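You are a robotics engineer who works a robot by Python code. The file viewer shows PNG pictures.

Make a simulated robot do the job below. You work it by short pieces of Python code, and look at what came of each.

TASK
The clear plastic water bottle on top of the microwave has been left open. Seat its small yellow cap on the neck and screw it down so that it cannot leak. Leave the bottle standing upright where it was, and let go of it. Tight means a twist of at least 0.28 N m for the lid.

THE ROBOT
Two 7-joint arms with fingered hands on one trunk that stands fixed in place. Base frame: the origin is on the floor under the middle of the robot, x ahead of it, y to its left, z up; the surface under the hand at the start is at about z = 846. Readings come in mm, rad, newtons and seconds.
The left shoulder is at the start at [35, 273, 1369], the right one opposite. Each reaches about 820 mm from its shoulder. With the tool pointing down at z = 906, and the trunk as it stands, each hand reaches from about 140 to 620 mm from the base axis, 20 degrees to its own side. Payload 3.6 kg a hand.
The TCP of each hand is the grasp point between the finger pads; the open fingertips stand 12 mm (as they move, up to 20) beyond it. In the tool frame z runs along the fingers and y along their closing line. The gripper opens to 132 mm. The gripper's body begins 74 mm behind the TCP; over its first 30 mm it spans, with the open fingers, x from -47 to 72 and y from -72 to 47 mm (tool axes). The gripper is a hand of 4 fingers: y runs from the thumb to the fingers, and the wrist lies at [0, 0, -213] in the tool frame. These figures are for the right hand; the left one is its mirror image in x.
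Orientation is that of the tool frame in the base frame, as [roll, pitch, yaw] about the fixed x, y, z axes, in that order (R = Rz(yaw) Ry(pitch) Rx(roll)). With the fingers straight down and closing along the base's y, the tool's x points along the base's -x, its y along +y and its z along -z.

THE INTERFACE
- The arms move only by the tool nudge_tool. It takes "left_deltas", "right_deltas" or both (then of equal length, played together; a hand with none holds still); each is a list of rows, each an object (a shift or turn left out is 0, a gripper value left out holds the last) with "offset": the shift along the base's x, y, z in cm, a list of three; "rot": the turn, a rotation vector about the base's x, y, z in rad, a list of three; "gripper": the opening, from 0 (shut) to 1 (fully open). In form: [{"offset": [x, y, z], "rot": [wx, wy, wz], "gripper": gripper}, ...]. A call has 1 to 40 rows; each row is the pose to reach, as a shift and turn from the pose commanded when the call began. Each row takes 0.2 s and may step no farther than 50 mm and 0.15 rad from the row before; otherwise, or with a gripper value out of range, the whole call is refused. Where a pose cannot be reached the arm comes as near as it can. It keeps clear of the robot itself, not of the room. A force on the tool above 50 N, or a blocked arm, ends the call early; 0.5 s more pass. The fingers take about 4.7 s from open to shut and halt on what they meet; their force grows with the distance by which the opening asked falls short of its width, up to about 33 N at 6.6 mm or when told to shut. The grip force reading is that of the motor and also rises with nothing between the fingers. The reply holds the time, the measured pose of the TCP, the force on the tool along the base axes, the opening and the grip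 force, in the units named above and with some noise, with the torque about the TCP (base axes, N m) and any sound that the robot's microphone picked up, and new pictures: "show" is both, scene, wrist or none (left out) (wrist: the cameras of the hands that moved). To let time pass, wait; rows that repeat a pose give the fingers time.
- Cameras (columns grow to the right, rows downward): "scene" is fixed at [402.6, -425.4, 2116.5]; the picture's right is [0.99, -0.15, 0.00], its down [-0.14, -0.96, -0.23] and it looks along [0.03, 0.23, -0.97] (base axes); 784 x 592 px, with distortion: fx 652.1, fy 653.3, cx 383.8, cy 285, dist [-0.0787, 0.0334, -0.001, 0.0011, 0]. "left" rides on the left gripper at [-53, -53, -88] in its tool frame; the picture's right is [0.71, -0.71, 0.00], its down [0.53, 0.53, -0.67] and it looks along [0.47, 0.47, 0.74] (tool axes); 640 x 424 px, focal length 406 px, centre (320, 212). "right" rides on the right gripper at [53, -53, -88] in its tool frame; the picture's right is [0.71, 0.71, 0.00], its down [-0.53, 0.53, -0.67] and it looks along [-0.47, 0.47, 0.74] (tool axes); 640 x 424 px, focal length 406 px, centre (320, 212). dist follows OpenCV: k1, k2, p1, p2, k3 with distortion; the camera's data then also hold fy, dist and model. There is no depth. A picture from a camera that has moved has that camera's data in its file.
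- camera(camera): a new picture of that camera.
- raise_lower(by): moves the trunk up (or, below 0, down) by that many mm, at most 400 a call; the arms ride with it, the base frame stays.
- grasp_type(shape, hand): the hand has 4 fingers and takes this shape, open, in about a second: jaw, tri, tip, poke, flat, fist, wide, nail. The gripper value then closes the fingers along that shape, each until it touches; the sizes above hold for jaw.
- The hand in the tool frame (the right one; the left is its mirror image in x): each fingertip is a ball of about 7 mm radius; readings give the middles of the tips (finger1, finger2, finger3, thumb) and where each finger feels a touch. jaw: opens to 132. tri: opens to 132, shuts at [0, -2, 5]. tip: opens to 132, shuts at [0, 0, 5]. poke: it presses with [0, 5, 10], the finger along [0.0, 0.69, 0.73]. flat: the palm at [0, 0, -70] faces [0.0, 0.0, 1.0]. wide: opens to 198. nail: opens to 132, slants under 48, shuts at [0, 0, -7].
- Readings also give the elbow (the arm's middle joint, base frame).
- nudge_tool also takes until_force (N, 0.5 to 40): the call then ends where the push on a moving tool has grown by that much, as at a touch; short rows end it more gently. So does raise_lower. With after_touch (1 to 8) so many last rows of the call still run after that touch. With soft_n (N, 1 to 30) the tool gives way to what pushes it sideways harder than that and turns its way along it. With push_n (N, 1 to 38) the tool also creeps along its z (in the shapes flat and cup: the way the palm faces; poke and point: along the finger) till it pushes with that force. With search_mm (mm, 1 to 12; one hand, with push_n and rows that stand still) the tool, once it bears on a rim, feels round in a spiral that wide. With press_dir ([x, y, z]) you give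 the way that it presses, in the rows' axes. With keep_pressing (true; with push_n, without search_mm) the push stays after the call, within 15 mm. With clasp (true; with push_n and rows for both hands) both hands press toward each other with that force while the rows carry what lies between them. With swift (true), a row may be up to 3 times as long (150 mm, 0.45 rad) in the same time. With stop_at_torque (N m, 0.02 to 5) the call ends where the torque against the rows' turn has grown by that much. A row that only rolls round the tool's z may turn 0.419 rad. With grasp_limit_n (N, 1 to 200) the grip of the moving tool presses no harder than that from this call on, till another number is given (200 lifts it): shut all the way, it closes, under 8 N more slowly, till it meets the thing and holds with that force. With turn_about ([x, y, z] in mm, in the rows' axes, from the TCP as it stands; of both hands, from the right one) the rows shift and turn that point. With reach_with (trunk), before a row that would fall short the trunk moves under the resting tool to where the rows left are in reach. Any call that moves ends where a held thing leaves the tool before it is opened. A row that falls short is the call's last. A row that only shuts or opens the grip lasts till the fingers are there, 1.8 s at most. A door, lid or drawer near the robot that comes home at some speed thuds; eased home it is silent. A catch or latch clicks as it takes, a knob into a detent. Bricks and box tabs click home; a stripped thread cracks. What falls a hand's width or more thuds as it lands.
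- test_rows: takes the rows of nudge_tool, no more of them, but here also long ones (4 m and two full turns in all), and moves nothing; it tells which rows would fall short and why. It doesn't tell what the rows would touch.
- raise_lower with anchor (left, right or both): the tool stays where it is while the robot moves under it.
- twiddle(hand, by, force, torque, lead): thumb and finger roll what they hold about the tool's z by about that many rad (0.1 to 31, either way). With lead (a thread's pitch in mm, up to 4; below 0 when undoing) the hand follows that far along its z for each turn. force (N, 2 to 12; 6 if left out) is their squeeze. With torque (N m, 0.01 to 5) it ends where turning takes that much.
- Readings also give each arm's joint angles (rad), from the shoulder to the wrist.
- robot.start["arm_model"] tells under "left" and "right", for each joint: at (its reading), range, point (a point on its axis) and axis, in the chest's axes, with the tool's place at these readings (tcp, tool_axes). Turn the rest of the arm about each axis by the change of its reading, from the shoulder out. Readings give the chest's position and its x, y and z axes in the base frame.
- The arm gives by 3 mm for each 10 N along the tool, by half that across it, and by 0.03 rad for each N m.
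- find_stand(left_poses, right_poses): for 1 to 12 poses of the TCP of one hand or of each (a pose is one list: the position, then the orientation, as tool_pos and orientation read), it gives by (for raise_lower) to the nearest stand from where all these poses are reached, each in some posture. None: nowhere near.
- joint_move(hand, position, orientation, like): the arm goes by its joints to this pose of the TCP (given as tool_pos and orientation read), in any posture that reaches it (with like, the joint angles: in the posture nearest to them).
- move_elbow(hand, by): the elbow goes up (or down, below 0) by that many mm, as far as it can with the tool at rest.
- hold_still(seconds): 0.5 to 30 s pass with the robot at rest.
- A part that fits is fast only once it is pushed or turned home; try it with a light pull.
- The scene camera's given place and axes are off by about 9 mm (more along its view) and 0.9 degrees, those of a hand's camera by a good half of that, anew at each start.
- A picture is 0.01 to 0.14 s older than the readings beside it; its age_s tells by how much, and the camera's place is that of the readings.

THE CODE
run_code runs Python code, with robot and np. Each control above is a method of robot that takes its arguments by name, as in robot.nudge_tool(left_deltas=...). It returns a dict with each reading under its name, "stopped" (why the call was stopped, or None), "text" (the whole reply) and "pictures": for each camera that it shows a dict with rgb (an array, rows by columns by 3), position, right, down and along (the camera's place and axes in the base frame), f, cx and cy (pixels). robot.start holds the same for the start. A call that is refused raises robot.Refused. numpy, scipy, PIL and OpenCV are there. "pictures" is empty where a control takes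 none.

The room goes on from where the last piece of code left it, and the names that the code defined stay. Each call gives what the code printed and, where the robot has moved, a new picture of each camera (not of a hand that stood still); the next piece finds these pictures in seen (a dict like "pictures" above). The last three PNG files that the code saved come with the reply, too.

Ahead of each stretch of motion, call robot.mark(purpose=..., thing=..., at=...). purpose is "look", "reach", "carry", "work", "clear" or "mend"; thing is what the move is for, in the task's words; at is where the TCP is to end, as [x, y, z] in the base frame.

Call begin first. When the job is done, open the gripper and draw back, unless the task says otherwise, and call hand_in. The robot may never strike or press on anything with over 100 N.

Request:
begin()

```text
The code runs in /workdir/runs/start0.
t: 0.0
left_tool_pos: [288.2, -37.1, 1509.3]
left_orientation: [3.142, 0.002, 3.141]
left_wrist_force: [-0.7, -0.6, -0.4]
left_moment: [0.0, 0.01, 0.02]
left_gripper_width: 131.7
left_finger_force: 0.1
left_shape: jaw
left_fingertips: [[-74.0, -0.2, 5.1], [0.4, 72.3, 5.1], [73.1, 0.1, 4.5], [0.0, -73.7, 5.0]]
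left_joint angles: [2.318, 0.405, -1.028, 1.157, -0.916, 2.011, -0.037]
left_elbow: [254.2, 214.8, 1588.1]
right_tool_pos: [292.8, -299.8, 1505.1]
right_orientation: [3.141, -0.001, 3.141]
right_wrist_force: [-0.4, 0.0, 0.2]
right_moment: [-0.03, -0.02, 0.03]
right_gripper_width: 131.8
right_finger_force: 0.1
right_shape: jaw
right_fingertips: [[72.1, -0.1, 5.0], [0.5, 72.4, 5.0], [-71.8, 0.0, 5.8], [0.1, -72.9, 5.2]]
right_joint angles: [-0.115, 2.56, 0.759, 1.546, -0.518, 1.89, 2.171]
right_elbow: [64.6, -439.4, 1603.7]
trunk travel left (down, up): [-613.0, 63.0]
chest position: [1.2, -0.0, 1335.3]
chest axes: [[1.0, 0.0, -0.0016], [0.0, 1.0, 0.0], [0.0016, 0.0, 1.0]]
at 0 s; pictures: scene, right, left
```

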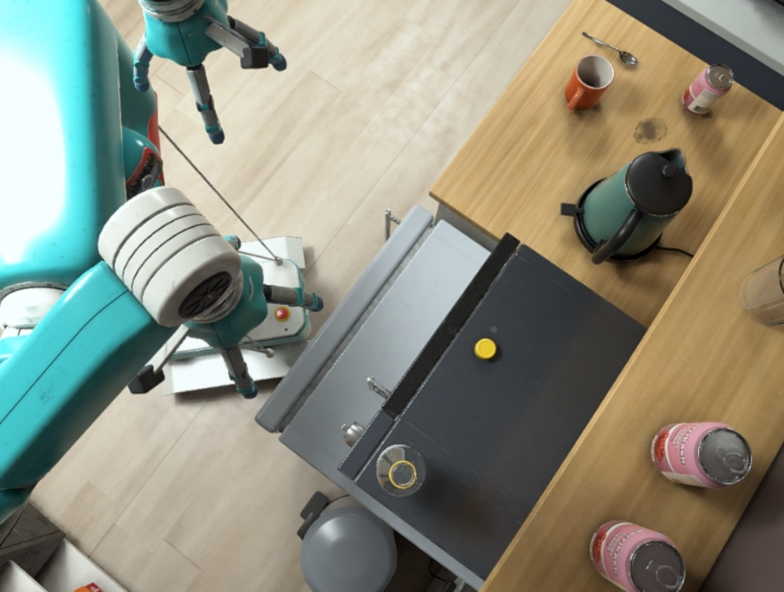

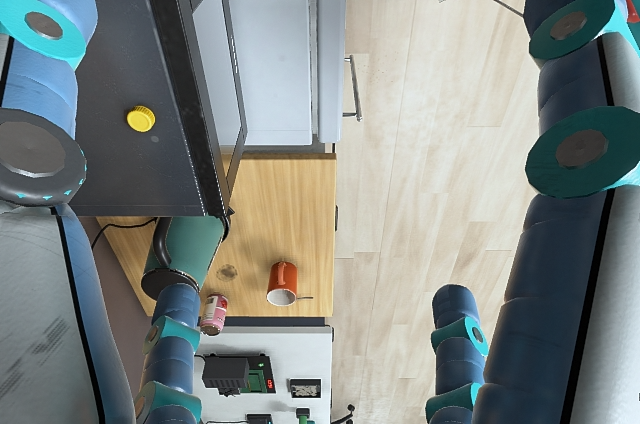

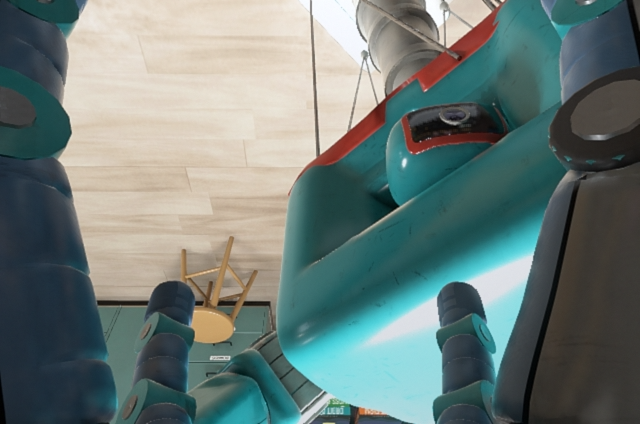

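```python
import cv2, json
from PIL import Image
S=robot.start
print(S.keys())
for k,p in S['pictures'].items():
    print(k,{a:b for a,b in p.items() if a!='rgb'})
print(json.dumps(S['arm_model']))
def crop(p,box,sc,name):
    im=Image.fromarray(np.asarray(p['rgb']).astype(np.uint8)).crop(box)
    im=im.resize((im.width*sc,im.height*sc),Image.BICUBIC); im.save(name)
P0=S['pictures']
crop(P0['scene'],(330,310,530,520),5,'a.png')
crop(P0['right'],(70,0,370,260),4,'b.png')
```

```text
dict_keys(['stopped', 'text', 't', 'left_tool_pos', 'left_orientation', 'left_wrist_force', 'left_moment', 'left_gripper_width', 'left_finger_force', 'left_shape', 'left_fingertips', 'left_joint angles', 'left_elbow', 'right_tool_pos', 'right_orientation', 'right_wrist_force', 'right_moment', 'right_gripper_width', 'right_finger_force', 'right_shape', 'right_fingertips', 'right_joint angles', 'right_elbow', 'trunk travel left (down, up)', 'chest position', 'chest axes', 'pictures', 'arm_model'])
scene {'position': array([ 402.6, -425.4, 2116.5]), 'right': array([ 0.9892, -0.1467,  0.    ]), 'down': array([-0.1428, -0.963 , -0.2284]), 'along': array([ 0.0335,  0.2259, -0.9736]), 'f': 652.1, 'cx': 383.8, 'cy': 285.0, 'fy': 653.3, 'dist': array([-0.0787,  0.0334, -0.001 ,  0.0011,  0.    ]), 'model': 'radial', 'age_s': 0.031}
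right {'position': array([ 238.3, -354.5, 1593.7]), 'right': array([-0.7066,  0.7076,  0.0015]), 'down': array([0.5271, 0.5249, 0.6684]), 'along': array([ 0.4721,  0.4731, -0.7438]), 'f': 406.0, 'cx': 320.0, 'cy': 212.0, 'age_s': 0.029}
left {'position': array([ 341.1,  -92.3, 1598.7]), 'right': array([-7.064e-01, -7.078e-01, -6.000e-04]), 'down': array([-0.5265,  0.5249,  0.6687]), 'along': array([-0.473 ,  0.4728, -0.7435]), 'f': 406.0, 'cx': 320.0, 'cy': 212.0, 'age_s': 0.025}
{"left": {"at": [2.31815, 0.40561, -1.02817, 1.1568, -0.91543, 2.01097, -0.03665], "range": [[-1.15192, 2.96706], [-0.40143, 2.56563], [-2.56563, 2.56563], [0.03491, 2.51327], [-2.86234, 2.86234], [-2.00713, 2.00713], [-3.00197, 3.00197]], "point": [[19.2, 214.6, 1.5], [33.9, 272.7, 33.8], [102.2, 263.4, 97.2], [253.1, 214.3, 250.0], [278.9, 139.4, 305.4], [285.2, -37.6, 389.0], [285.3, -37.6, 334.0]], "axis": [[0.0002, -0.9554, -0.2955], [-0.6802, -0.2167, 0.7003], [-0.729, 0.0991, -0.6774], [0.6224, -0.3159, -0.7161], [-0.0324, 0.9038, -0.4268], [0.9993, 0.0366, 0.0015], [-0.0015, 0.0007, 1.0]], "slides": [false, false, false, false, false, false, false], "tcp": [285.5, -37.7, 176.2], "tool_axes": [[-1.0, 0.0001, -0.0015], [0.0001, 1.0, -0.0007], [0.0015, -0.0007, -1.0]]}, "right": {"at": [-0.11467, 2.56075, 0.75852, 1.54619, -0.51854, 1.89019, 2.17102], "range": [[-1.15192, 2.96706], [-0.40143, 2.56563], [-2.56563, 2.56563], [0.03491, 2.51327], [-2.86234, 2.86234], [-2.00713, 2.00713], [-3.00197, 3.00197]], "point": [[19.2, -214.5, 1.5], [16.9, -282.5, 1.6], [23.7, -334.0, 79.5], [62.3, -438.1, 269.8], [136.0, -405.1, 323.0], [289.4, -300.2, 384.8], [289.5, -300.2, 329.8]], "axis": [[-0.0002, -0.9553, 0.2956], [-0.9935, 0.0338, 0.1087], [0.0723, -0.55, 0.832], [-0.6196, 0.629, 0.4696], [0.7832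, 0.5357, 0.3157], [-0.5644, 0.8255, -0.0008], [0.002, 0.0004, -1.0]], "slides": [false, false, false, false, false, false, false], "tcp": [289.8, -300.1, 171.9], "tool_axes": [[-1.0, 0.0005, -0.002], [0.0005, 1.0, 0.0004], [0.002, 0.0004, -1.0]]}}
at 0 s; pictures: a.png, b.png
```

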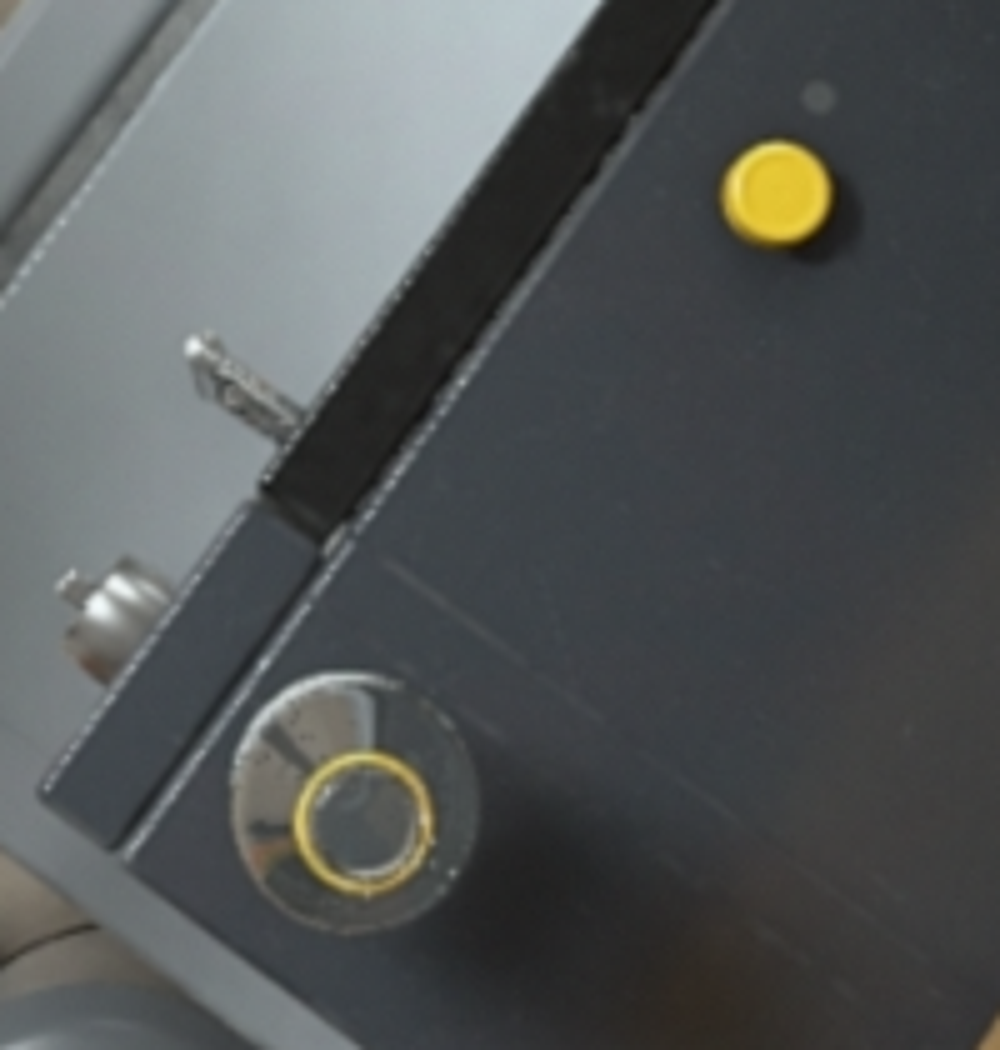

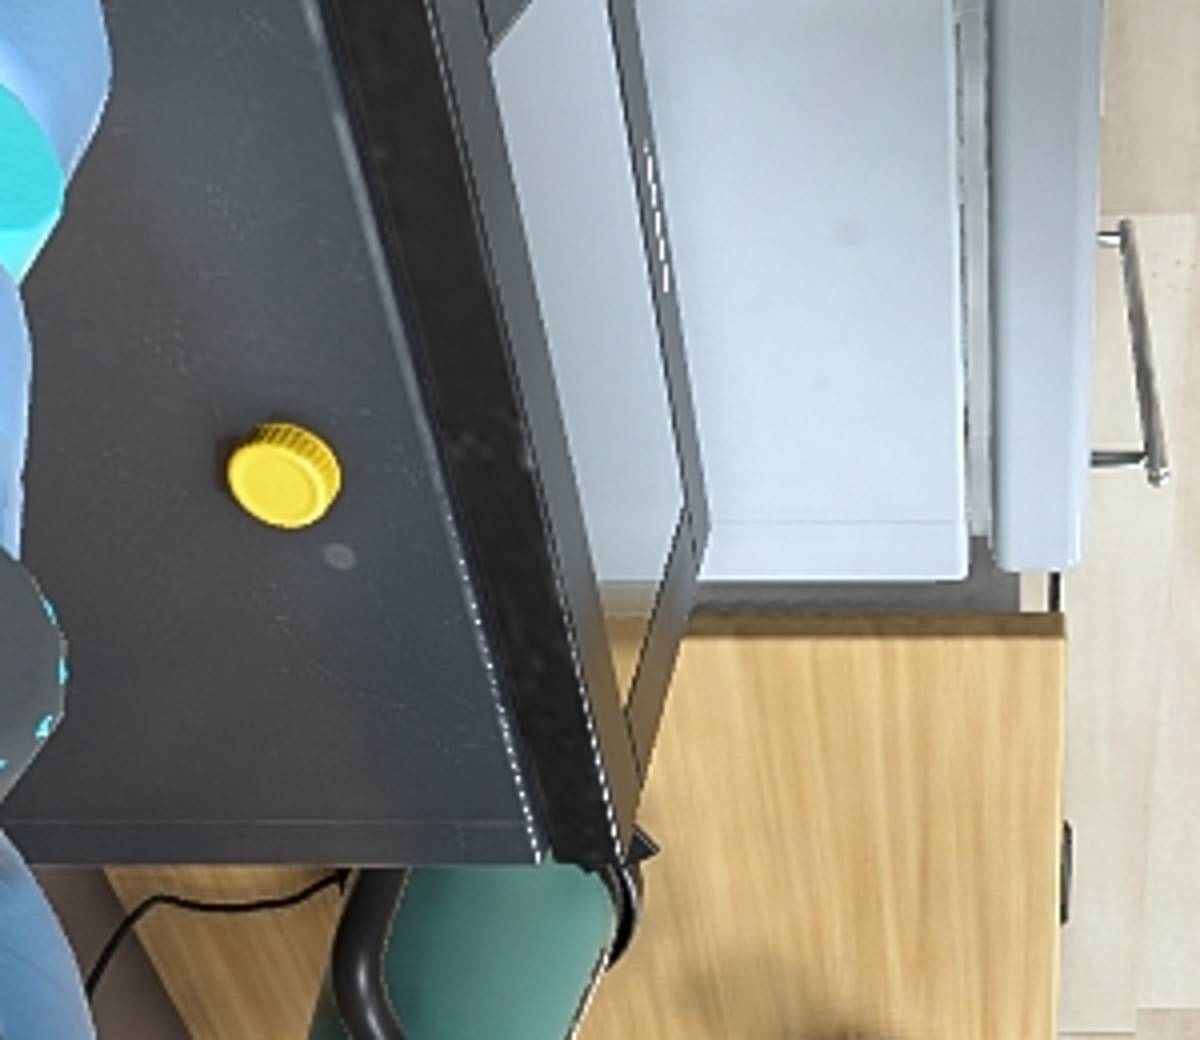

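```python
from scipy.spatial.transform import Rotation as Rot
np.set_printoptions(precision=3,suppress=True,linewidth=160)
def ray(p,u,v):
    if 'dist' in p and p['dist'] is not None:
        K=np.array([[p['f'],0,p['cx']],[0,p.get('fy',p['f']),p['cy']],[0,0,1.]])
        x,y=cv2.undistortPoints(np.array([[[u,v]]],float),K,np.array(p['dist'],float))[0,0]
    else:
        x,y=(u-p['cx'])/p['f'],(v-p['cy'])/p['f']
    d=np.array(p['along'])+x*np.array(p['right'])+y*np.array(p['down'])
    return np.array(p['position'],float),d/np.linalg.norm(d)
def proj(p,X):
    X=np.atleast_2d(np.array(X,float))-np.array(p['position'])
    c=np.stack([X@np.array(p['right']),X@np.array(p['down']),X@np.array(p['along'])],1)
    K=np.array([[p['f'],0,p['cx']],[0,p.get('fy',p['f']),p['cy']],[0,0,1.]])
    d=np.array(p['dist'],float) if p.get('dist') is not None else np.zeros(5)
    return cv2.projectPoints(c,np.zeros(3),np.zeros(3),K,d)[0][:,0]
def tri(*rs):
    A=np.zeros((3,3));b=np.zeros(3)
    for o,d in rs:
        M=np.eye(3)-np.outer(d,d);A+=M;b+=M@o
    X=np.linalg.solve(A,b)
    return X,[round(float(np.linalg.norm(np.cross(X-o,d))),1) for o,d in rs]
def atz(p,u,v,z):
    o,d=ray(p,u,v);return o+d*(z-o[2])/d[2]
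sc,rc=P0['scene'],P0['right']
print('cap',tri(ray(sc,330+780/5-.5,310+191/5-.5),ray(rc,70+279/4-.5,486/4-.5)))
print('spot',tri(ray(sc,330+819/5-.5,310+97/5-.5),ray(rc,70+339/4-.5,556/4-.5)))
print('mw corner',tri(ray(sc,507,233),ray(rc,70+615/4,862/4)))
print('mw corner2',tri(ray(sc,521,243),ray(rc,70+541/4,862/4)))
print('counter corner',tri(ray(sc,430,193),ray(rc,336,159)))
print('fridge corner',tri(ray(sc,441,220),ray(rc,311,144)))
print('mug',tri(ray(sc,595,72),ray(rc,281,297)))
crop(sc,(392,200,784,592),3,'a.png')
crop(sc,(0,0,400,420),3,'b.png')
```

```text
cap (array([ 570.52 , -326.543, 1151.547]), [8.0, 8.0])
spot (array([ 590.222, -299.017, 1137.724]), [8.5, 8.5])
mw corner (array([ 644.018, -150.081, 1128.599]), [8.8, 8.8])
mw corner2 (array([ 661.78 , -171.029, 1131.734]), [9.4, 9.4])
counter corner (array([571.728,  39.52 , 851.116]), [7.4, 7.4])
fridge corner (array([584.605, -22.829, 848.127]), [9.5, 9.5])
mug (array([933.789, 209.392, 946.696]), [11.0, 11.0])
at 0 s; pictures: a.png, b.png
```

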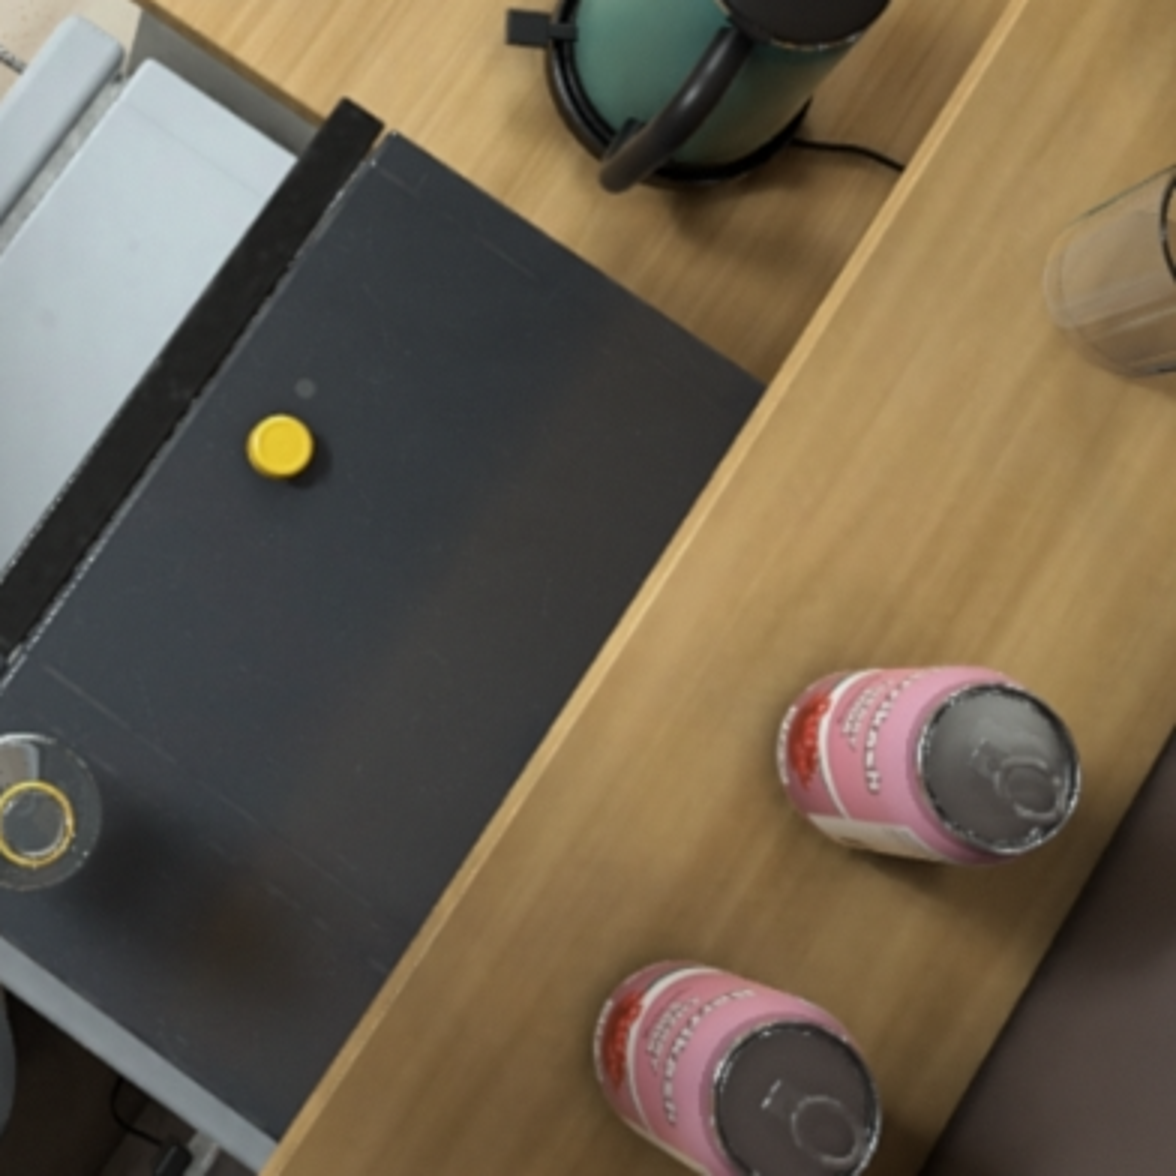

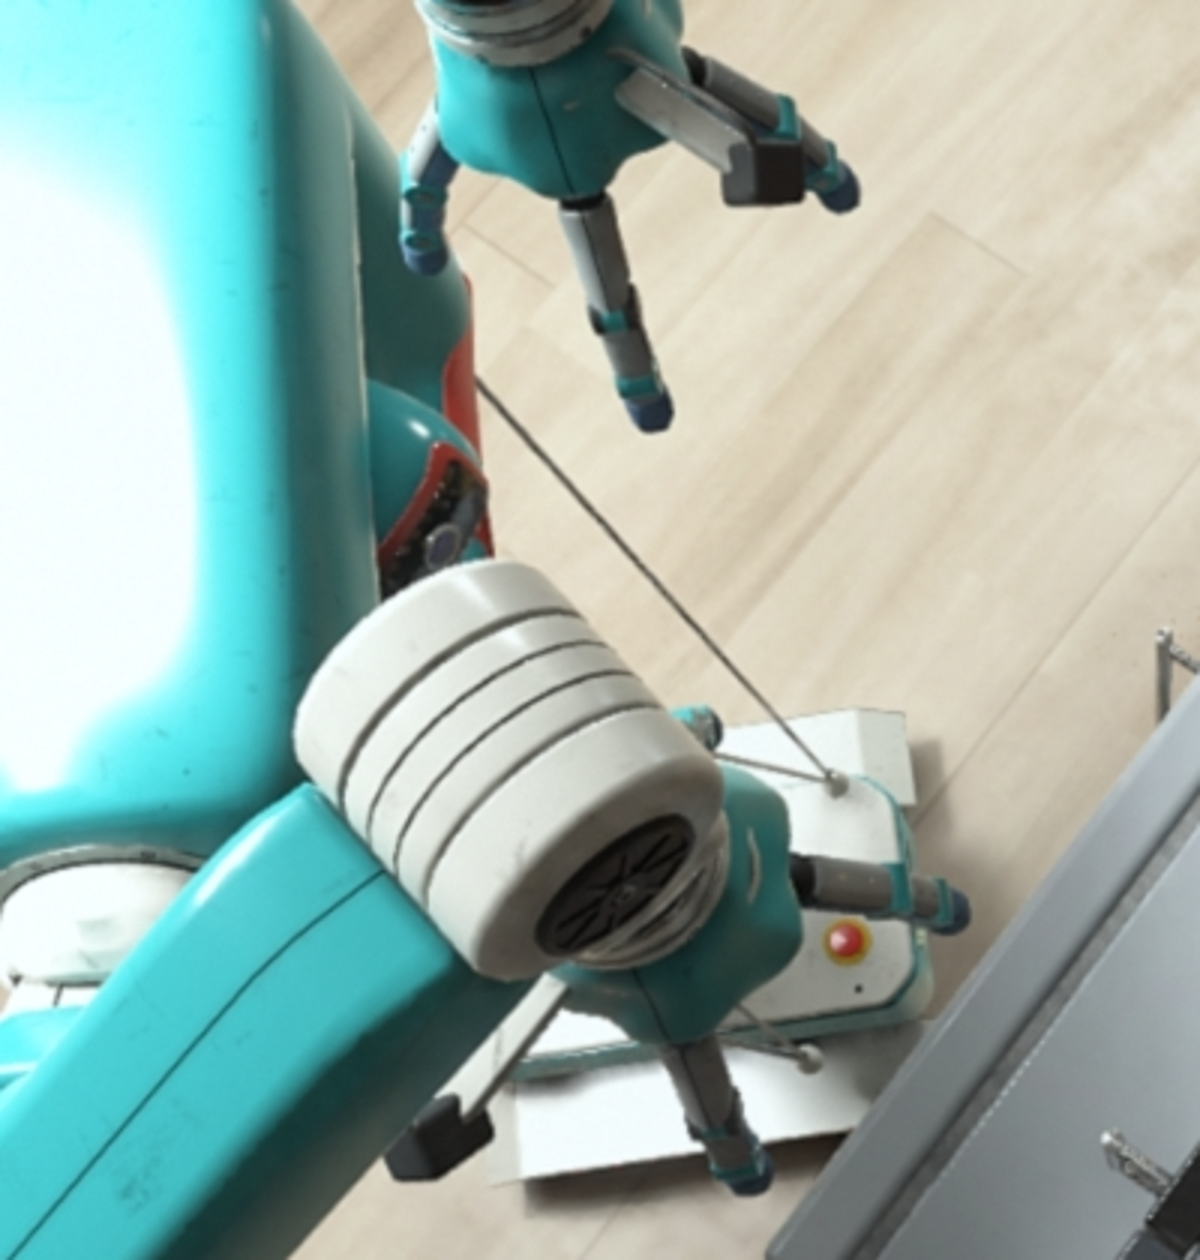

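```python
from scipy.optimize import least_squares
def Rof(o): return Rot.from_euler('xyz',o).as_matrix()
def tips(r,h):
    return np.array(r[h+'_tool_pos'])+np.array(r[h+'_fingertips'])@Rof(r[h+'_orientation']).T
TR,TL=tips(S,'right'),tips(S,'left')
known=[(TR[2],(315.6,303.6)),(TR[3],(249.6,390.3)),(TR[1],(233.0,242.3)),(TL[0],(278.9,62.3)),(TL[3],(216.6,136.2)),(TL[2],(141.0,83.6))]
for X,uv in known: print(proj(sc,X),uv)
def adj(p,d):
    q=dict(p);Rc=np.stack([p['right'],p['down'],p['along']],1)
    R2=Rc@Rot.from_rotvec(d[3:6]).as_matrix()
    q['position']=np.array(p['position'])+Rc@d[:3];q['right'],q['down'],q['along']=R2.T
    return q
pairs=[((485.5,347.7),(139.25,121)),((493.3,328.9),(154.25,138.5)),((507,233),(223.5,215)),((521,243),(205,215)),((430,193),(336,159)),((441,220),(311,144)),((595,72),(281,297))]
def res(x):
    s,r=adj(sc,x[:6]),adj(rc,x[6:12]);o=[]
    for X,uv in known:o+=list((proj(s,X)[0]-uv)/1.2)
    for a,b in pairs:
        X,_=tri(ray(s,*a),ray(r,*b));o+=list(proj(s,X)[0]-a)+list(proj(r,X)[0]-b)
    X,_=tri(ray(s,*pairs[5][0]),ray(r,*pairs[5][1]));o.append((X[2]-846)/5)
    o+=list(x[:3]/[6,6,10])+list(x[3:6]/.01)+list(x[6:9]/3.5)+list(x[9:12]/.006)
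    return np.array(o)
f=least_squares(res,np.zeros(12),x_scale=[1,1,1,.001,.001,.001]*2);print(f.x,f.cost)
dS,dR=f.x[:6],f.x[6:]
s,r=adj(sc,dS),adj(rc,dR)
for a,b in pairs: print(tri(ray(s,*a),ray(r,*b)))
for z in (1135,1250,1300,1350): print('bottle',z,atz(s,402.4,474.3,z),atz(s,400.5,470,z))
for z in (1400,1450,1500): print('shelf',z,atz(s,646,329,z),atz(s,483,585,z),atz(s,784,110,z))
print('mw',atz(s,338,468,1135),atz(s,507,233,1135),'fridge',atz(s,255,420,846),atz(s,417,206,846))
crop(sc,(660,40,760,140),8,'a.png')
def tool_R(z,y):
    z=np.array(z,float);z/=np.linalg.norm(z);y=np.array(y,float);y-=z*(y@z);y/=np.linalg.norm(y)
    return np.stack([np.cross(y,z),y,z],1)
def eul(R): return list(Rot.from_matrix(R).as_euler('xyz'))
for p in ([420,-480,1220],[420,-400,1250],[400,-350,1250],[380,-300,1250]):
    d=np.array(p)-[35,273,p[2]]
    print(p,robot.find_stand(left_poses=[p+eul(tool_R(d,[d[1],-d[0],0]))])['text'])
```

```text
[[325.708 311.488]] (315.6, 303.6)
[[259.76 397.85]] (249.6, 390.3)
[[243.936 250.308]] (233.0, 242.3)
[[292.176  68.559]] (278.9, 62.3)
[[228.474 141.506]] (216.6, 136.2)
[[154.22   87.824]] (141.0, 83.6)
[ 8.535  5.769 -2.523 -0.004  0.004  0.012  0.334  3.032  2.51  -0.004 -0.004 -0.002] 6.113395025579186
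(array([ 582.34 , -331.417, 1142.443]), [0.2, 0.2])
(array([ 602.049, -303.717, 1129.441]), [0.3, 0.3])
(array([ 655.319, -154.628, 1123.519]), [0.1, 0.1])
(array([ 673.398, -175.721, 1126.31 ]), [0.7, 0.7])
(array([581.874,  32.872, 851.927]), [1.8, 1.8])
(array([595.448, -28.186, 845.567]), [0.2, 0.2])
(array([945.604, 201.244, 946.873]), [0.9, 0.9])
bottle 1135 [ 428.546 -493.402 1135.   ] [ 426.816 -486.93  1135.   ]
bottle 1250 [ 426.391 -486.307 1250.   ] [ 424.863 -480.592 1250.   ]
bottle 1300 [ 425.454 -483.222 1300.   ] [ 424.015 -477.837 1300.   ]
bottle 1350 [ 424.518 -480.138 1350.   ] [ 423.166 -475.081 1350.   ]
shelf 1400 [ 720.071 -367.045 1400.   ] [ 487.624 -601.276 1400.   ] [ 962.241 -129.77  1400.   ]
shelf 1450 [ 698.477 -371.624 1450.   ] [ 482.225 -589.537 1450.   ] [ 923.774 -150.881 1450.   ]
shelf 1500 [ 676.883 -376.204 1500.   ] [ 476.826 -577.797 1500.   ] [ 885.307 -171.992 1500.   ]
mw [ 337.043 -469.683 1135.   ] [ 652.468 -157.71  1135.   ] fridge [ 170.761 -367.216  846.   ] [551.907   9.545 846.   ]
solution.py:74: UserWarning: Gimbal lock detected. Setting third angle to zero since it is not possible to uniquely determine all angles.
[420, -480, 1220] by: None
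[420, -400, 1250] by: None
[400, -350, 1250] by: None
[380, -300, 1250] by: 0.0
at 0 s; pictures: scene, a.png
```

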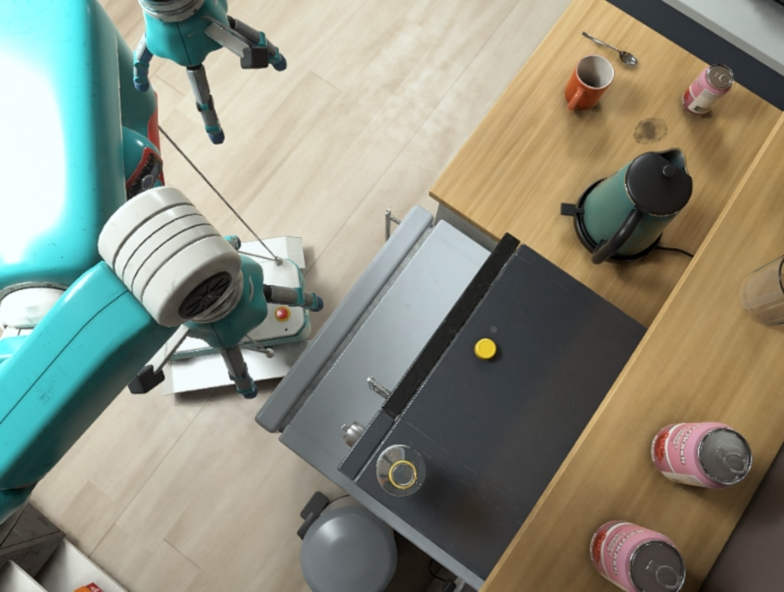

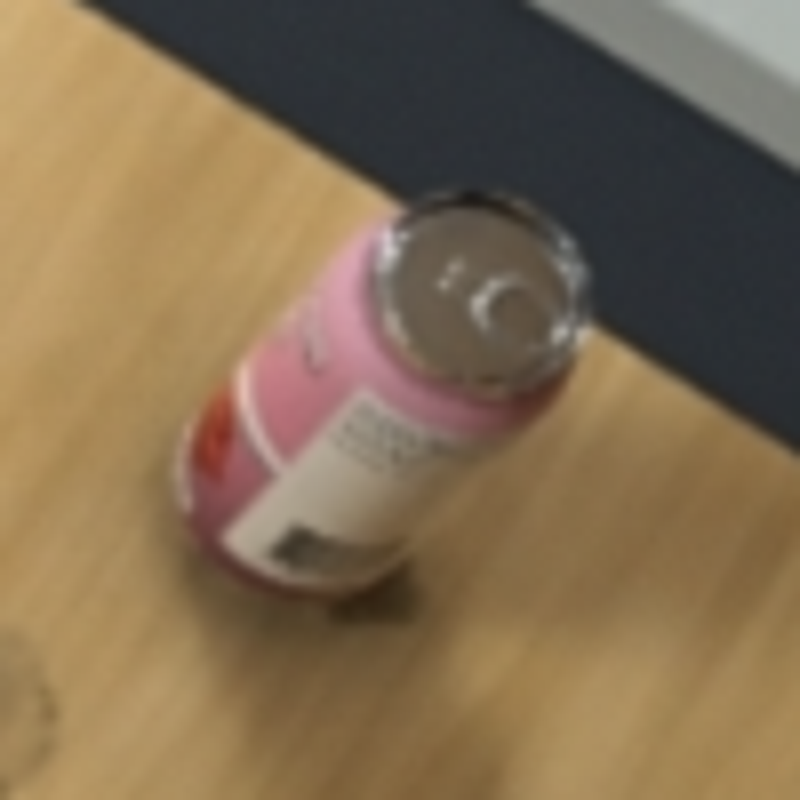

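```python
d1=np.linalg.norm(atz(s,660+370/8,76,970)-atz(s,660+595/8,76,970));print(d1)
for z in (1450,1500,1550,1600): print(z,np.linalg.norm(atz(s,392+920/3,456,z)-atz(s,392+1080/3,456,z)),atz(s,725,456,z))
for z in (1143,1250,1300,1350): print(z,'ring',np.linalg.norm(atz(s,330+296/5,474,z)-atz(s,330+434/5,474,z)),'body',np.linalg.norm(atz(s,330+232/5,470,z)-atz(s,330+480/5,470,z)),'cap',np.linalg.norm(atz(s,330+724/5,348,z)-atz(s,330+833/5,348,z)))
AM=S['arm_model']
def fk(h,q,r):
    m=AM[h];R=np.eye(3);t=np.zeros(3);pts=[]
    for i in range(7):
        p=np.array(m['point'][i]);a=np.array(m['axis'][i]);a/=np.linalg.norm(a)
        pts.append(R@p+t)
        Ri=Rot.from_rotvec(a*(q[i]-m['at'][i])).as_matrix()
        t=R@(p-Ri@p)+t;R=R@Ri
    C=np.array(r['chest axes']).T;c=np.array(r['chest position'])
    return c+C@(R@np.array(m['tcp'])+t),C@R@np.array(m['tool_axes']).T,[c+C@p for p in pts]
print(fk('right',S['right_joint angles'],S))
p0=np.array(S['right_tool_pos'])
for yaw in (0,1.57,3.1):
  rows=[{'offset':list((np.array(p)-p0)/10),'rot':[0,0,y]} for p,y in (([480,-280,1420],yaw*.7),([582,-331,1250],yaw),([582,-331,1140],yaw),([560,-350,1380],yaw),([425,-483,1380],yaw),([425,-483,1320],yaw))]
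  print(yaw,robot.test_rows(right_deltas=rows)['text'])
```

```text
58.07669942981206
1450 55.64805374684164 [ 747.943 -511.74  1450.   ]
1500 51.48052433198658 [ 722.644 -505.827 1500.   ]
1550 47.31299491713171 [ 697.345 -499.913 1550.   ]
1600 43.14546550227675 [ 672.047 -493.999 1600.   ]
1143 ring 39.95215531288668 body 71.87871868433113 cap 32.89444844068934
1250 ring 35.56603570099838 body 63.98756349558825 cap 29.283154274003525
1300 ring 33.51644709731229 body 60.30010779991407 cap 27.595633635365164
1350 ring 31.466858493626138 body 56.612652104239835 cap 25.90811299672691
(array([ 291.273, -300.068, 1506.76 ]), array([[-1.   ,  0.   ,  0.   ],
       [ 0.   ,  1.   ,  0.002],
       [-0.   ,  0.002, -1.   ]]), [array([  20.402, -214.5  , 1336.769]), array([  18.096, -282.5  , 1336.874]), array([  25.034, -334.059, 1414.722]), array([  63.966, -438.299, 1604.878]), array([ 137.742, -405.337, 1657.997]), array([ 291.221, -300.472, 1719.66 ]), array([ 291.231, -300.394, 1664.66 ])])
0 right hand would fall short: row 1, 2, 3, 4, 5 (row 1: joint 2, 6 at its end (1 is at the shoulder); short by 114.0 mm and 0.0 rad; another posture of the arm reaches the last pose; with reach_with the robot looks for a place from which the rows are in reach)
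right fingertips at the last pose, as now bent (base frame): [[351.0, -483.0, 1317.0], [423.0, -411.0, 1317.0], [495.0, -483.0, 1317.0], [423.0, -556.0, 1317.0]]
1.57 right hand would fall short: row 1, 2, 3, 4, 5 (row 1: joint 2, 6 at its end (1 is at the shoulder); short by 113.0 mm and 0.593 rad; another posture of the arm reaches the last pose; with reach_with the robot looks for a place from which the rows are in reach)
right fingertips at the last pose, as now bent (base frame): [[423.0, -555.0, 1317.0], [351.0, -483.0, 1317.0], [423.0, -411.0, 1317.0], [496.0, -484.0, 1317.0]]
3.1 right hand would fall short: row 1, 2, 3, 4, 5 (row 1: joint 2, 6 at its end (1 is at the shoulder); short by 111.0 mm and 1.152 rad; another posture of the arm reaches the last pose; with reach_with the robot looks for a place from which the rows are in reach)
right fingertips at the last pose, as now bent (base frame): [[495.0, -486.0, 1317.0], [420.0, -555.0, 1317.0], [351.0, -480.0, 1317.0], [426.0, -410.0, 1317.0]]
at 0 s; pictures: scene
```

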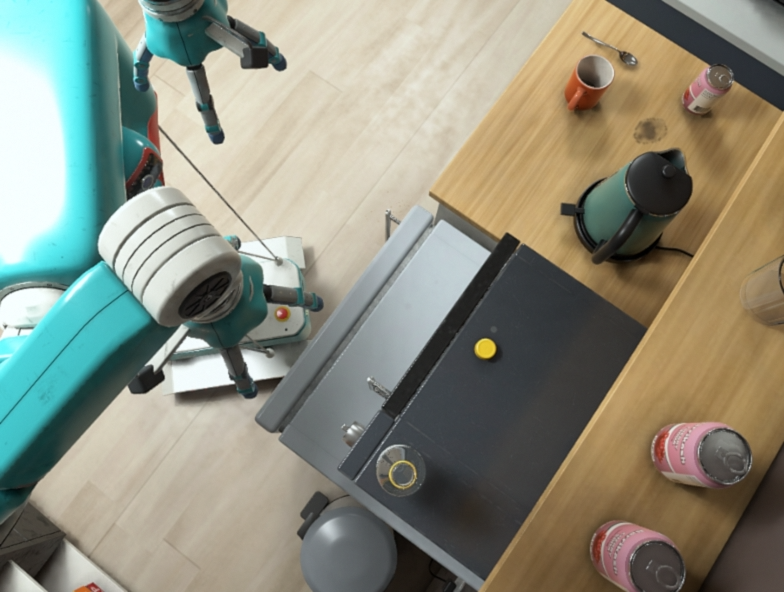

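```python
def Rdown(yaw): return Rot.from_rotvec([0,0,yaw]).as_matrix()@np.diag([-1.,1,-1])
def ik(h,p,R,q0,r,w=0.0):
    rg=np.array(AM[h]['range'])
    def f(q):
        P,Q,_=fk(h,q,r);return np.r_[(P-p)/100,Rot.from_matrix(Q@R.T).as_rotvec()*2,w*(q-q0)]
    o=least_squares(f,np.clip(q0,rg[:,0]+.02,rg[:,1]-.02),bounds=(rg[:,0]+.01,rg[:,1]-.01),max_nfev=60)
    return o.x,np.linalg.norm(o.fun[:6])
rng=np.random.default_rng(0);rg=np.array(AM['right']['range'])
for p,yaw in (([292.8,-299.8,1505],0),([582,-331,1140],3.14),([582,-331,1260],3.14),([425,-483,1340],3.14)):
    sol=[]
    for i in range(25):
        q,e=ik('right',np.array(p),Rdown(yaw),rng.uniform(rg[:,0],rg[:,1]),S)
        if e<.01: sol.append(np.r_[q,fk('right',q,S)[2][3].round()])
    print(p);print(np.array(sorted(sol,key=lambda a:(a[5]>0,a[0]))))
```

```text
[292.8, -299.8, 1505]
[[  -0.339    2.473    1.098    1.539    2.508   -1.972   -0.83    92.    -460.    1584.   ]
 [  -0.214    2.514    0.911    1.544    2.567   -1.924   -0.903   77.    -449.    1595.   ]
 [   2.578    1.42    -1.726    1.728    2.429   -1.992   -0.663  122.    -488.    1580.   ]
 [   2.68    -0.19     1.866    1.727   -2.423   -1.992   -2.694  166.     -79.    1580.   ]
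 [   2.73    -0.173    1.936    1.725   -2.445   -1.957   -2.65   154.     -81.    1589.   ]
 [   2.883   -0.097    2.158    1.72    -2.529   -1.849   -2.5    117.     -93.    1616.   ]
 [   2.936   -0.059    2.238    1.718   -2.567   -1.81    -2.44   104.    -101.    1626.   ]
 [  -0.394    2.46     1.178    1.537   -0.657    1.992    2.341   98.    -463.    1579.   ]
 [  -0.175    2.532    0.85     1.546   -0.554    1.909    2.212   73.    -445.    1599.   ]
 [  -0.152    2.543    0.813    1.547   -0.54     1.899    2.195   69.    -442.    1601.   ]
 [  -0.136    2.552    0.786    1.548   -0.53     1.892    2.183   67.    -440.    1603.   ]
 [   2.673   -0.192    1.856    1.726    0.722    1.997    0.442  167.     -79.    1579.   ]
 [   2.683   -0.189    1.87     1.726    0.717    1.99     0.45   165.     -79.    1581.   ]
 [   2.774    1.39    -1.999    1.724   -0.671    1.921    2.386   99.    -479.    1598.   ]
 [   2.932   -0.062    2.232    1.718    0.578    1.813    0.697  105.    -100.    1625.   ]
 [   2.949    1.33    -2.258    1.717   -0.616    1.849    2.283   77.    -464.    1616.   ]]
[582, -331, 1140]
[[   1.247    0.826   -0.93     1.078    1.365   -1.705    2.024  312.    -430.    1320.   ]
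 [   1.314    0.865   -1.09     1.081    1.486   -1.628    2.036  312.    -434.    1339.   ]
 [   1.314    0.865   -1.091    1.081    1.487   -1.627    2.036  312.    -434.    1339.   ]
 [   1.42     0.901   -1.323    1.084    1.653   -1.518    2.036  312.    -434.    1365.   ]
 [   1.643    0.904   -1.792    1.084    1.985   -1.311    1.983  313.    -419.    1415.   ]
 [   1.653   -0.112    1.812    1.084   -1.498   -1.607    0.908  337.    -176.    1345.   ]
 [   1.669    0.898   -1.847    1.084    2.027   -1.288    1.972  314.    -416.    1421.   ]
 [   1.121    0.694   -0.558    1.071   -2.097    1.885   -1.188  314.    -411.    1278.   ]
 [   1.136    0.716   -0.611    1.072   -2.047    1.86    -1.174  314.    -415.    1283.   ]
 [   1.359   -0.091    1.191    1.082    2.144    1.903   -2.133  334.    -203.    1274.   ]
 [   1.376    0.889   -1.23     1.083   -1.555    1.562   -1.103  312.    -434.    1355.   ]
 [   1.562    0.914   -1.62     1.085   -1.281    1.385   -1.13   312.    -427.    1398.   ]
 [   1.645    0.903   -1.795    1.084   -1.154    1.31    -1.159  313.    -419.    1416.   ]
 [   1.688    0.893   -1.888    1.083   -1.084    1.272   -1.178  314.    -414.    1425.   ]
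 [   1.9      0.764   -2.405    1.074   -0.621    1.082   -1.359  319.    -370.    1467.   ]]
[582, -331, 1260]
[[   1.393    0.777   -0.689    0.976    1.237   -1.996    1.964  325.    -407.    1363.   ]
 [   1.636   -0.004    1.333    0.986   -1.223   -1.997    0.98   346.    -205.    1363.   ]
 [   1.636   -0.004    1.334    0.986   -1.223   -1.997    0.98   346.    -205.    1363.   ]
 [   1.636   -0.004    1.334    0.986   -1.224   -1.997    0.98   346.    -205.    1363.   ]
 [   1.652   -0.007    1.371    0.986   -1.257   -1.98     0.974  345.    -203.    1367.   ]
 [   1.76    -0.016    1.614    0.987   -1.468   -1.864    0.947  341.    -193.    1393.   ]
 [   1.882    0.909   -1.895    0.985    2.143   -1.495    1.903  301.    -402.    1479.   ]
 [   1.895    0.012    1.926    0.985   -1.728   -1.713    0.952  334.    -189.    1428.   ]
 [   2.07     0.135    2.395    0.977   -2.141   -1.492    1.036  321.    -205.    1480.   ]
 [   1.524    0.879   -1.066    0.982   -1.593    1.828   -1.144  316.    -419.    1400.   ]
 [   1.546    0.889   -1.12     0.983   -1.552    1.805   -1.144  315.    -420.    1406.   ]
 [   1.622    0.915   -1.301    0.985   -1.42     1.727   -1.151  311.    -420.    1424.   ]
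 [   1.642   -0.005    1.347    0.985    1.906    1.991   -2.164  345.    -204.    1364.   ]
 [   1.643   -0.005    1.351    0.985    1.903    1.989   -2.164  345.    -204.    1365.   ]
 [   1.649   -0.006    1.364    0.985    1.891    1.983   -2.167  345.    -203.    1366.   ]
 [   1.68     0.926   -1.434    0.986   -1.326    1.672   -1.162  308.    -418.    1437.   ]
 [   1.853    0.916   -1.827    0.985   -1.048    1.52    -1.223  302.    -405.    1473.   ]]
[425, -483, 1340]
[[  -0.533    2.539    0.355    1.332    2.49    -1.458    1.563  136.    -463.    1562.   ]
 [   1.377    1.512   -0.87     1.495    1.771   -1.991    1.945  172.    -551.    1430.   ]
 [   1.854    0.145    1.54     1.507   -1.781   -1.954    0.219  340.    -230.    1440.   ]
 [   1.907    0.146    1.613    1.507   -1.833   -1.895    0.234  335.    -226.    1454.   ]
 [   2.044    1.576   -1.798    1.505    1.987   -1.728    1.858  146.    -537.    1496.   ]
 [   2.147    0.199    1.94     1.503   -2.077   -1.638    0.34   306.    -221.    1519.   ]
 [   2.249    0.25     2.085    1.5     -2.2     -1.529    0.409  289.    -227.    1548.   ]
 [  -0.678    2.411    0.676    1.323   -0.854    1.568   -1.463  136.    -492.    1535.   ]
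 [   1.373    1.51    -0.862    1.495   -1.373    1.994   -1.196  172.    -551.    1429.   ]
 [   1.376    1.511   -0.866    1.495   -1.371    1.993   -1.196  172.    -551.    1430.   ]
 [   1.389    1.516   -0.888    1.495   -1.365    1.985   -1.198  171.    -551.    1431.   ]
 [   1.413    1.524   -0.924    1.497   -1.354    1.972   -1.201  170.    -551.    1435.   ]
 [   1.51     1.548   -1.068    1.5     -1.314    1.925   -1.212  164.    -550.    1446.   ]
 [   1.631    1.568   -1.238    1.504   -1.273    1.874   -1.227  159.    -548.    1459.   ]
 [   1.782    1.581   -1.444    1.506   -1.229    1.819   -1.246  154.    -545.    1473.   ]
 [   1.879    0.145    1.574    1.506    1.337    1.927   -2.916  338.    -228.    1446.   ]
 [   1.927    0.147    1.639    1.506    1.29     1.875   -2.901  333.    -225.    1459.   ]
 [   2.288    1.538   -2.142    1.498   -1.067    1.634   -1.331  141.    -526.    1521.   ]
 [   2.376    0.345    2.274    1.494    0.757    1.397   -2.615  263.    -244.    1582.   ]]
at 0 s; pictures: none, as the robot has not moved
```

```python
q0=np.array(S['right_joint angles'])
for p,yaw,qs in (([480,-310,1420],3.5,[2.1,1.0,-1.9,1.3,-1,1.7,-1.5]),([520,-315,1380],3.3,[2.0,1.0,-1.8,1.3,-1,1.7,-1.5]),([440,-300,1450],3.7,[2.2,1.0,-1.9,1.3,-1,1.7,-1.5])):
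    q1,e=ik('right',np.array(p),Rdown(yaw),np.array(qs),S,w=.01);print(p,q1,e)
    for a in np.linspace(0,1,9):
        P,Q,pts=fk('right',q0+a*(q1-q0),S);print('  ',P.round(),Q[:,2].round(2),pts[3].round(),pts[5].round())
```

```text
[480, -310, 1420] [ 2.235  1.112 -1.853  1.268 -0.927  1.762 -1.404] 8.368505304627746e-06
   [ 291. -300. 1507.] [ 0.  0. -1.] [  64. -438. 1605.] [ 291. -300. 1720.]
   [ 286. -387. 1523.] [ 0.15  0.16 -0.98] [  21. -489. 1573.] [ 254. -421. 1731.]
   [ 289. -456. 1506.] [ 0.23  0.32 -0.92] [   9. -532. 1526.] [ 239. -523. 1701.]
   [ 313. -489. 1466.] [ 0.24  0.46 -0.85] [  28. -562. 1479.] [ 262. -588. 1648.]
   [ 356. -483. 1425.] [ 0.18  0.56 -0.81] [  73. -574. 1447.] [ 319. -602. 1598.]
   [ 404. -442. 1396.] [ 0.07  0.57 -0.82] [ 131. -565. 1440.] [ 389. -564. 1570.]
   [ 442. -386. 1384.] [-0.03  0.48 -0.88] [ 185. -535. 1460.] [ 448. -489. 1571.]
   [ 467. -337. 1391.] [-0.06  0.28 -0.96] [ 220. -488. 1504.] [ 480. -397. 1594.]
   [ 480. -310. 1420.] [-0. -0. -1.] [ 227. -430. 1561.] [ 480. -310. 1633.]
[520, -315, 1380] [ 2.1    1.043 -1.809  1.156 -0.989  1.713 -1.264] 1.295678821860955e-05
   [ 291. -300. 1507.] [ 0.  0. -1.] [  64. -438. 1605.] [ 291. -300. 1720.]
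   [ 291. -391. 1522.] [ 0.15  0.17 -0.97] [  24. -490. 1571.] [ 258. -427. 1730.]
   [ 298. -465. 1501.] [ 0.24  0.33 -0.91] [  14. -535. 1523.] [ 246. -535. 1696.]
   [ 326. -502. 1456.] [ 0.26  0.47 -0.84] [  35. -565. 1474.] [ 271. -603. 1636.]
   [ 373. -497. 1407.] [ 0.19  0.57 -0.8 ] [  81. -576. 1438.] [ 332. -618. 1578.]
   [ 425. -456. 1370.] [ 0.09  0.58 -0.81] [ 142. -565. 1427.] [ 407. -581. 1541.]
   [ 469. -398. 1350.] [-0.02  0.5  -0.87] [ 200. -532. 1442.] [ 473. -504. 1535.]
   [ 499. -346. 1352.] [-0.06  0.29 -0.95] [ 242. -482. 1482.] [ 512. -408. 1555.]
   [ 520. -315. 1380.] [ 0.  0. -1.] [ 256. -420. 1536.] [ 520. -315. 1593.]
[440, -300, 1450] [ 2.328  1.171 -1.834  1.375 -0.887  1.817 -1.516] 1.1434098943829539e-05
   [ 291. -300. 1507.] [ 0.  0. -1.] [  64. -438. 1605.] [ 291. -300. 1720.]
   [ 281. -383. 1524.] [ 0.14  0.15 -0.98] [  19. -487. 1575.] [ 251. -414. 1733.]
   [ 280. -447. 1510.] [ 0.22  0.3  -0.93] [   5. -530. 1529.] [ 232. -511. 1707.]
   [ 300. -477. 1476.] [ 0.23  0.45 -0.86] [  22. -560. 1484.] [ 251. -572. 1660.]
   [ 338. -470. 1441.] [ 0.16  0.54 -0.82] [  65. -573. 1454.] [ 304. -585. 1617.]
   [ 381. -430. 1419.] [ 0.06  0.55 -0.83] [ 120. -565. 1449.] [ 368. -548. 1596.]
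   [ 414. -376. 1413.] [-0.03  0.46 -0.89] [ 171. -538. 1471.] [ 421. -475. 1602.]
   [ 433. -328. 1422.] [-0.06  0.27 -0.96] [ 202. -494. 1517.] [ 446. -385. 1627.]
   [ 440. -300. 1450.] [-0. -0. -1.] [ 202. -440. 1575.] [ 440. -300. 1663.]
at 0 s; pictures: none, as the robot has not moved
```

```python
p=[425,-280,1485];yaw=4.45
q1,e=ik('right',np.array(p),Rdown(yaw),np.array([2.4,1.15,-1.95,1.35,-.8,1.85,-2.3]),S,w=.01);print(q1,e)
lo=[]
for a in np.linspace(0,1,21):
    P,Q,pts=fk('right',q0+a*(q1-q0),S);lo.append((P+np.array(S['right_fingertips'])@Q.T)[:,2].min())
print(min(lo))
assert e<.01 and min(lo)>1385
robot.mark(purpose='reach',thing='small yellow cap',at=[582,-331,1141])
r=robot.joint_move(hand='right',position=p,orientation=eul(Rdown(yaw)),like=list(q1))
print(r['text'])
```

```text
[ 2.451  1.111 -1.924  1.318 -0.794  1.851 -2.269] 3.4675495284736874e-06
1388.6750609251774
Traceback (most recent call last):
  File "code7", line 10, in <module>
    r=robot.joint_move(hand='right',position=p,orientation=eul(Rdown(yaw)),like=list(q1))
Refused: it found no way there; nothing moved
at 0 s; pictures: scene
```

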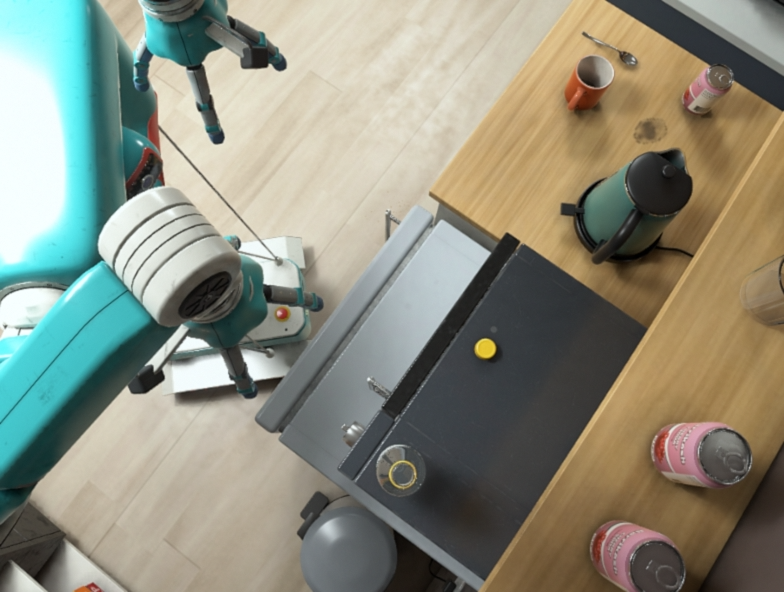

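```python
tp=np.array(S['right_fingertips'])
def pathinfo(q1):
    Ps=[];cl=[]
    for a in np.linspace(0,1,31):
        P,Q,pts=fk('right',q0+a*(q1-q0),S);Ps.append(P)
        ang=np.linspace(0,6.28,16);ring=np.stack([79*np.cos(ang),79*np.sin(ang),12+0*ang],1)
        T=P+np.r_[ring,ring*[.5,.5,1]]@Q.T
        dr=np.maximum(np.linalg.norm(T[:,:2]-[425,-482],axis=1)-20,0);dz=np.maximum(T[:,2]-1360,0)
        cl.append(np.hypot(dr,dz).min())
    Ps=np.array(Ps);u=Ps[-1]-Ps[0];t=np.clip((Ps-Ps[0])@u/(u@u),0,1)
    return round(np.linalg.norm(Ps-Ps[0]-t[:,None]*u,axis=1).max()),round(min(Ps[0,2],Ps[-1,2])-Ps[:,2].min()),round(min(cl))
print(pathinfo(q1))
for p in ([425,-280,1460],[400,-280,1450],[380,-280,1440],[400,-260,1420],[380,-290,1400],[440,-260,1430]):
  for qs in ([2.4,1.15,-1.95,1.35,-.8,1.85,-2.3],[2.0,1.15,-1.4,1.35,-1.0,1.95,-2.3]):
    q,e=ik('right',np.array(p),Rdown(yaw),np.array(qs),S,w=.01);print(p,q,round(e,3),pathinfo(q))
```

```text
(179, 53, 19)
[425, -280, 1460] [ 2.431  1.145 -1.933  1.412 -0.806  1.784 -2.239] 0.0 (175, 39, 15)
[425, -280, 1460] [ 2.112  1.168 -1.405  1.415 -1.011  1.978 -2.08 ] 0.0 (181, 30, 27)
[400, -280, 1450] [ 2.465  1.216 -1.934  1.554 -0.8    1.754 -2.172] 0.0 (164, 27, 27)
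[400, -280, 1450] [ 2.111  1.238 -1.393  1.557 -0.973  1.949 -2.007] 0.0 (169, 20, 33)
[380, -280, 1440] [ 2.489  1.272 -1.935  1.666 -0.797  1.729 -2.119] 0.0 (156, 19, 37)
[380, -280, 1440] [ 2.109  1.293 -1.385  1.668 -0.944  1.921 -1.953] 0.0 (159, 13, 41)
[400, -260, 1420] [ 2.438  1.203 -1.938  1.648 -0.803  1.658 -2.109] 0.0 (158, 14, 25)
[400, -260, 1420] [ 2.073  1.227 -1.401  1.65  -0.976  1.862 -1.941] 0.0 (163, 9, 27)
[380, -290, 1400] [ 2.444  1.329 -1.959  1.781 -0.848  1.641 -2.104] 0.0 (155, 8, 27)
[380, -290, 1400] [ 2.037  1.354 -1.397  1.784 -0.981  1.836 -1.952] 0.0 (157, 3, 28)
[440, -260, 1430] [ 2.381  1.102 -1.936  1.444 -0.812  1.695 -2.207] 0.0 (174, 27, 7)
[440, -260, 1430] [ 2.065  1.128 -1.419  1.447 -1.03   1.898 -2.049] 0.0 (182, 19, 9)
at 0 s; pictures: none, as the robot has not moved
```

```python
p=[380,-280,1440]
q1,e=ik('right',np.array(p),Rdown(yaw),np.array([2.15,1.29,-1.45,1.67,-.94,1.9,-1.95]),S,w=.01);print(q1,pathinfo(q1))
robot.mark(purpose='reach',thing='small yellow cap',at=[582,-331,1141])
r=robot.joint_move(hand='right',position=p,orientation=eul(Rdown(yaw)),like=list(q1))
print(r['text'])
```

```text
[ 2.149  1.297 -1.443  1.669 -0.93   1.9   -1.969] (159, 13, 41)
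Traceback (most recent call last):
  File "code9", line 5, in <module>
    r=robot.joint_move(hand='right',position=p,orientation=eul(Rdown(yaw)),like=list(q1))
Refused: it found no way there; nothing moved
at 0 s; pictures: scene
```

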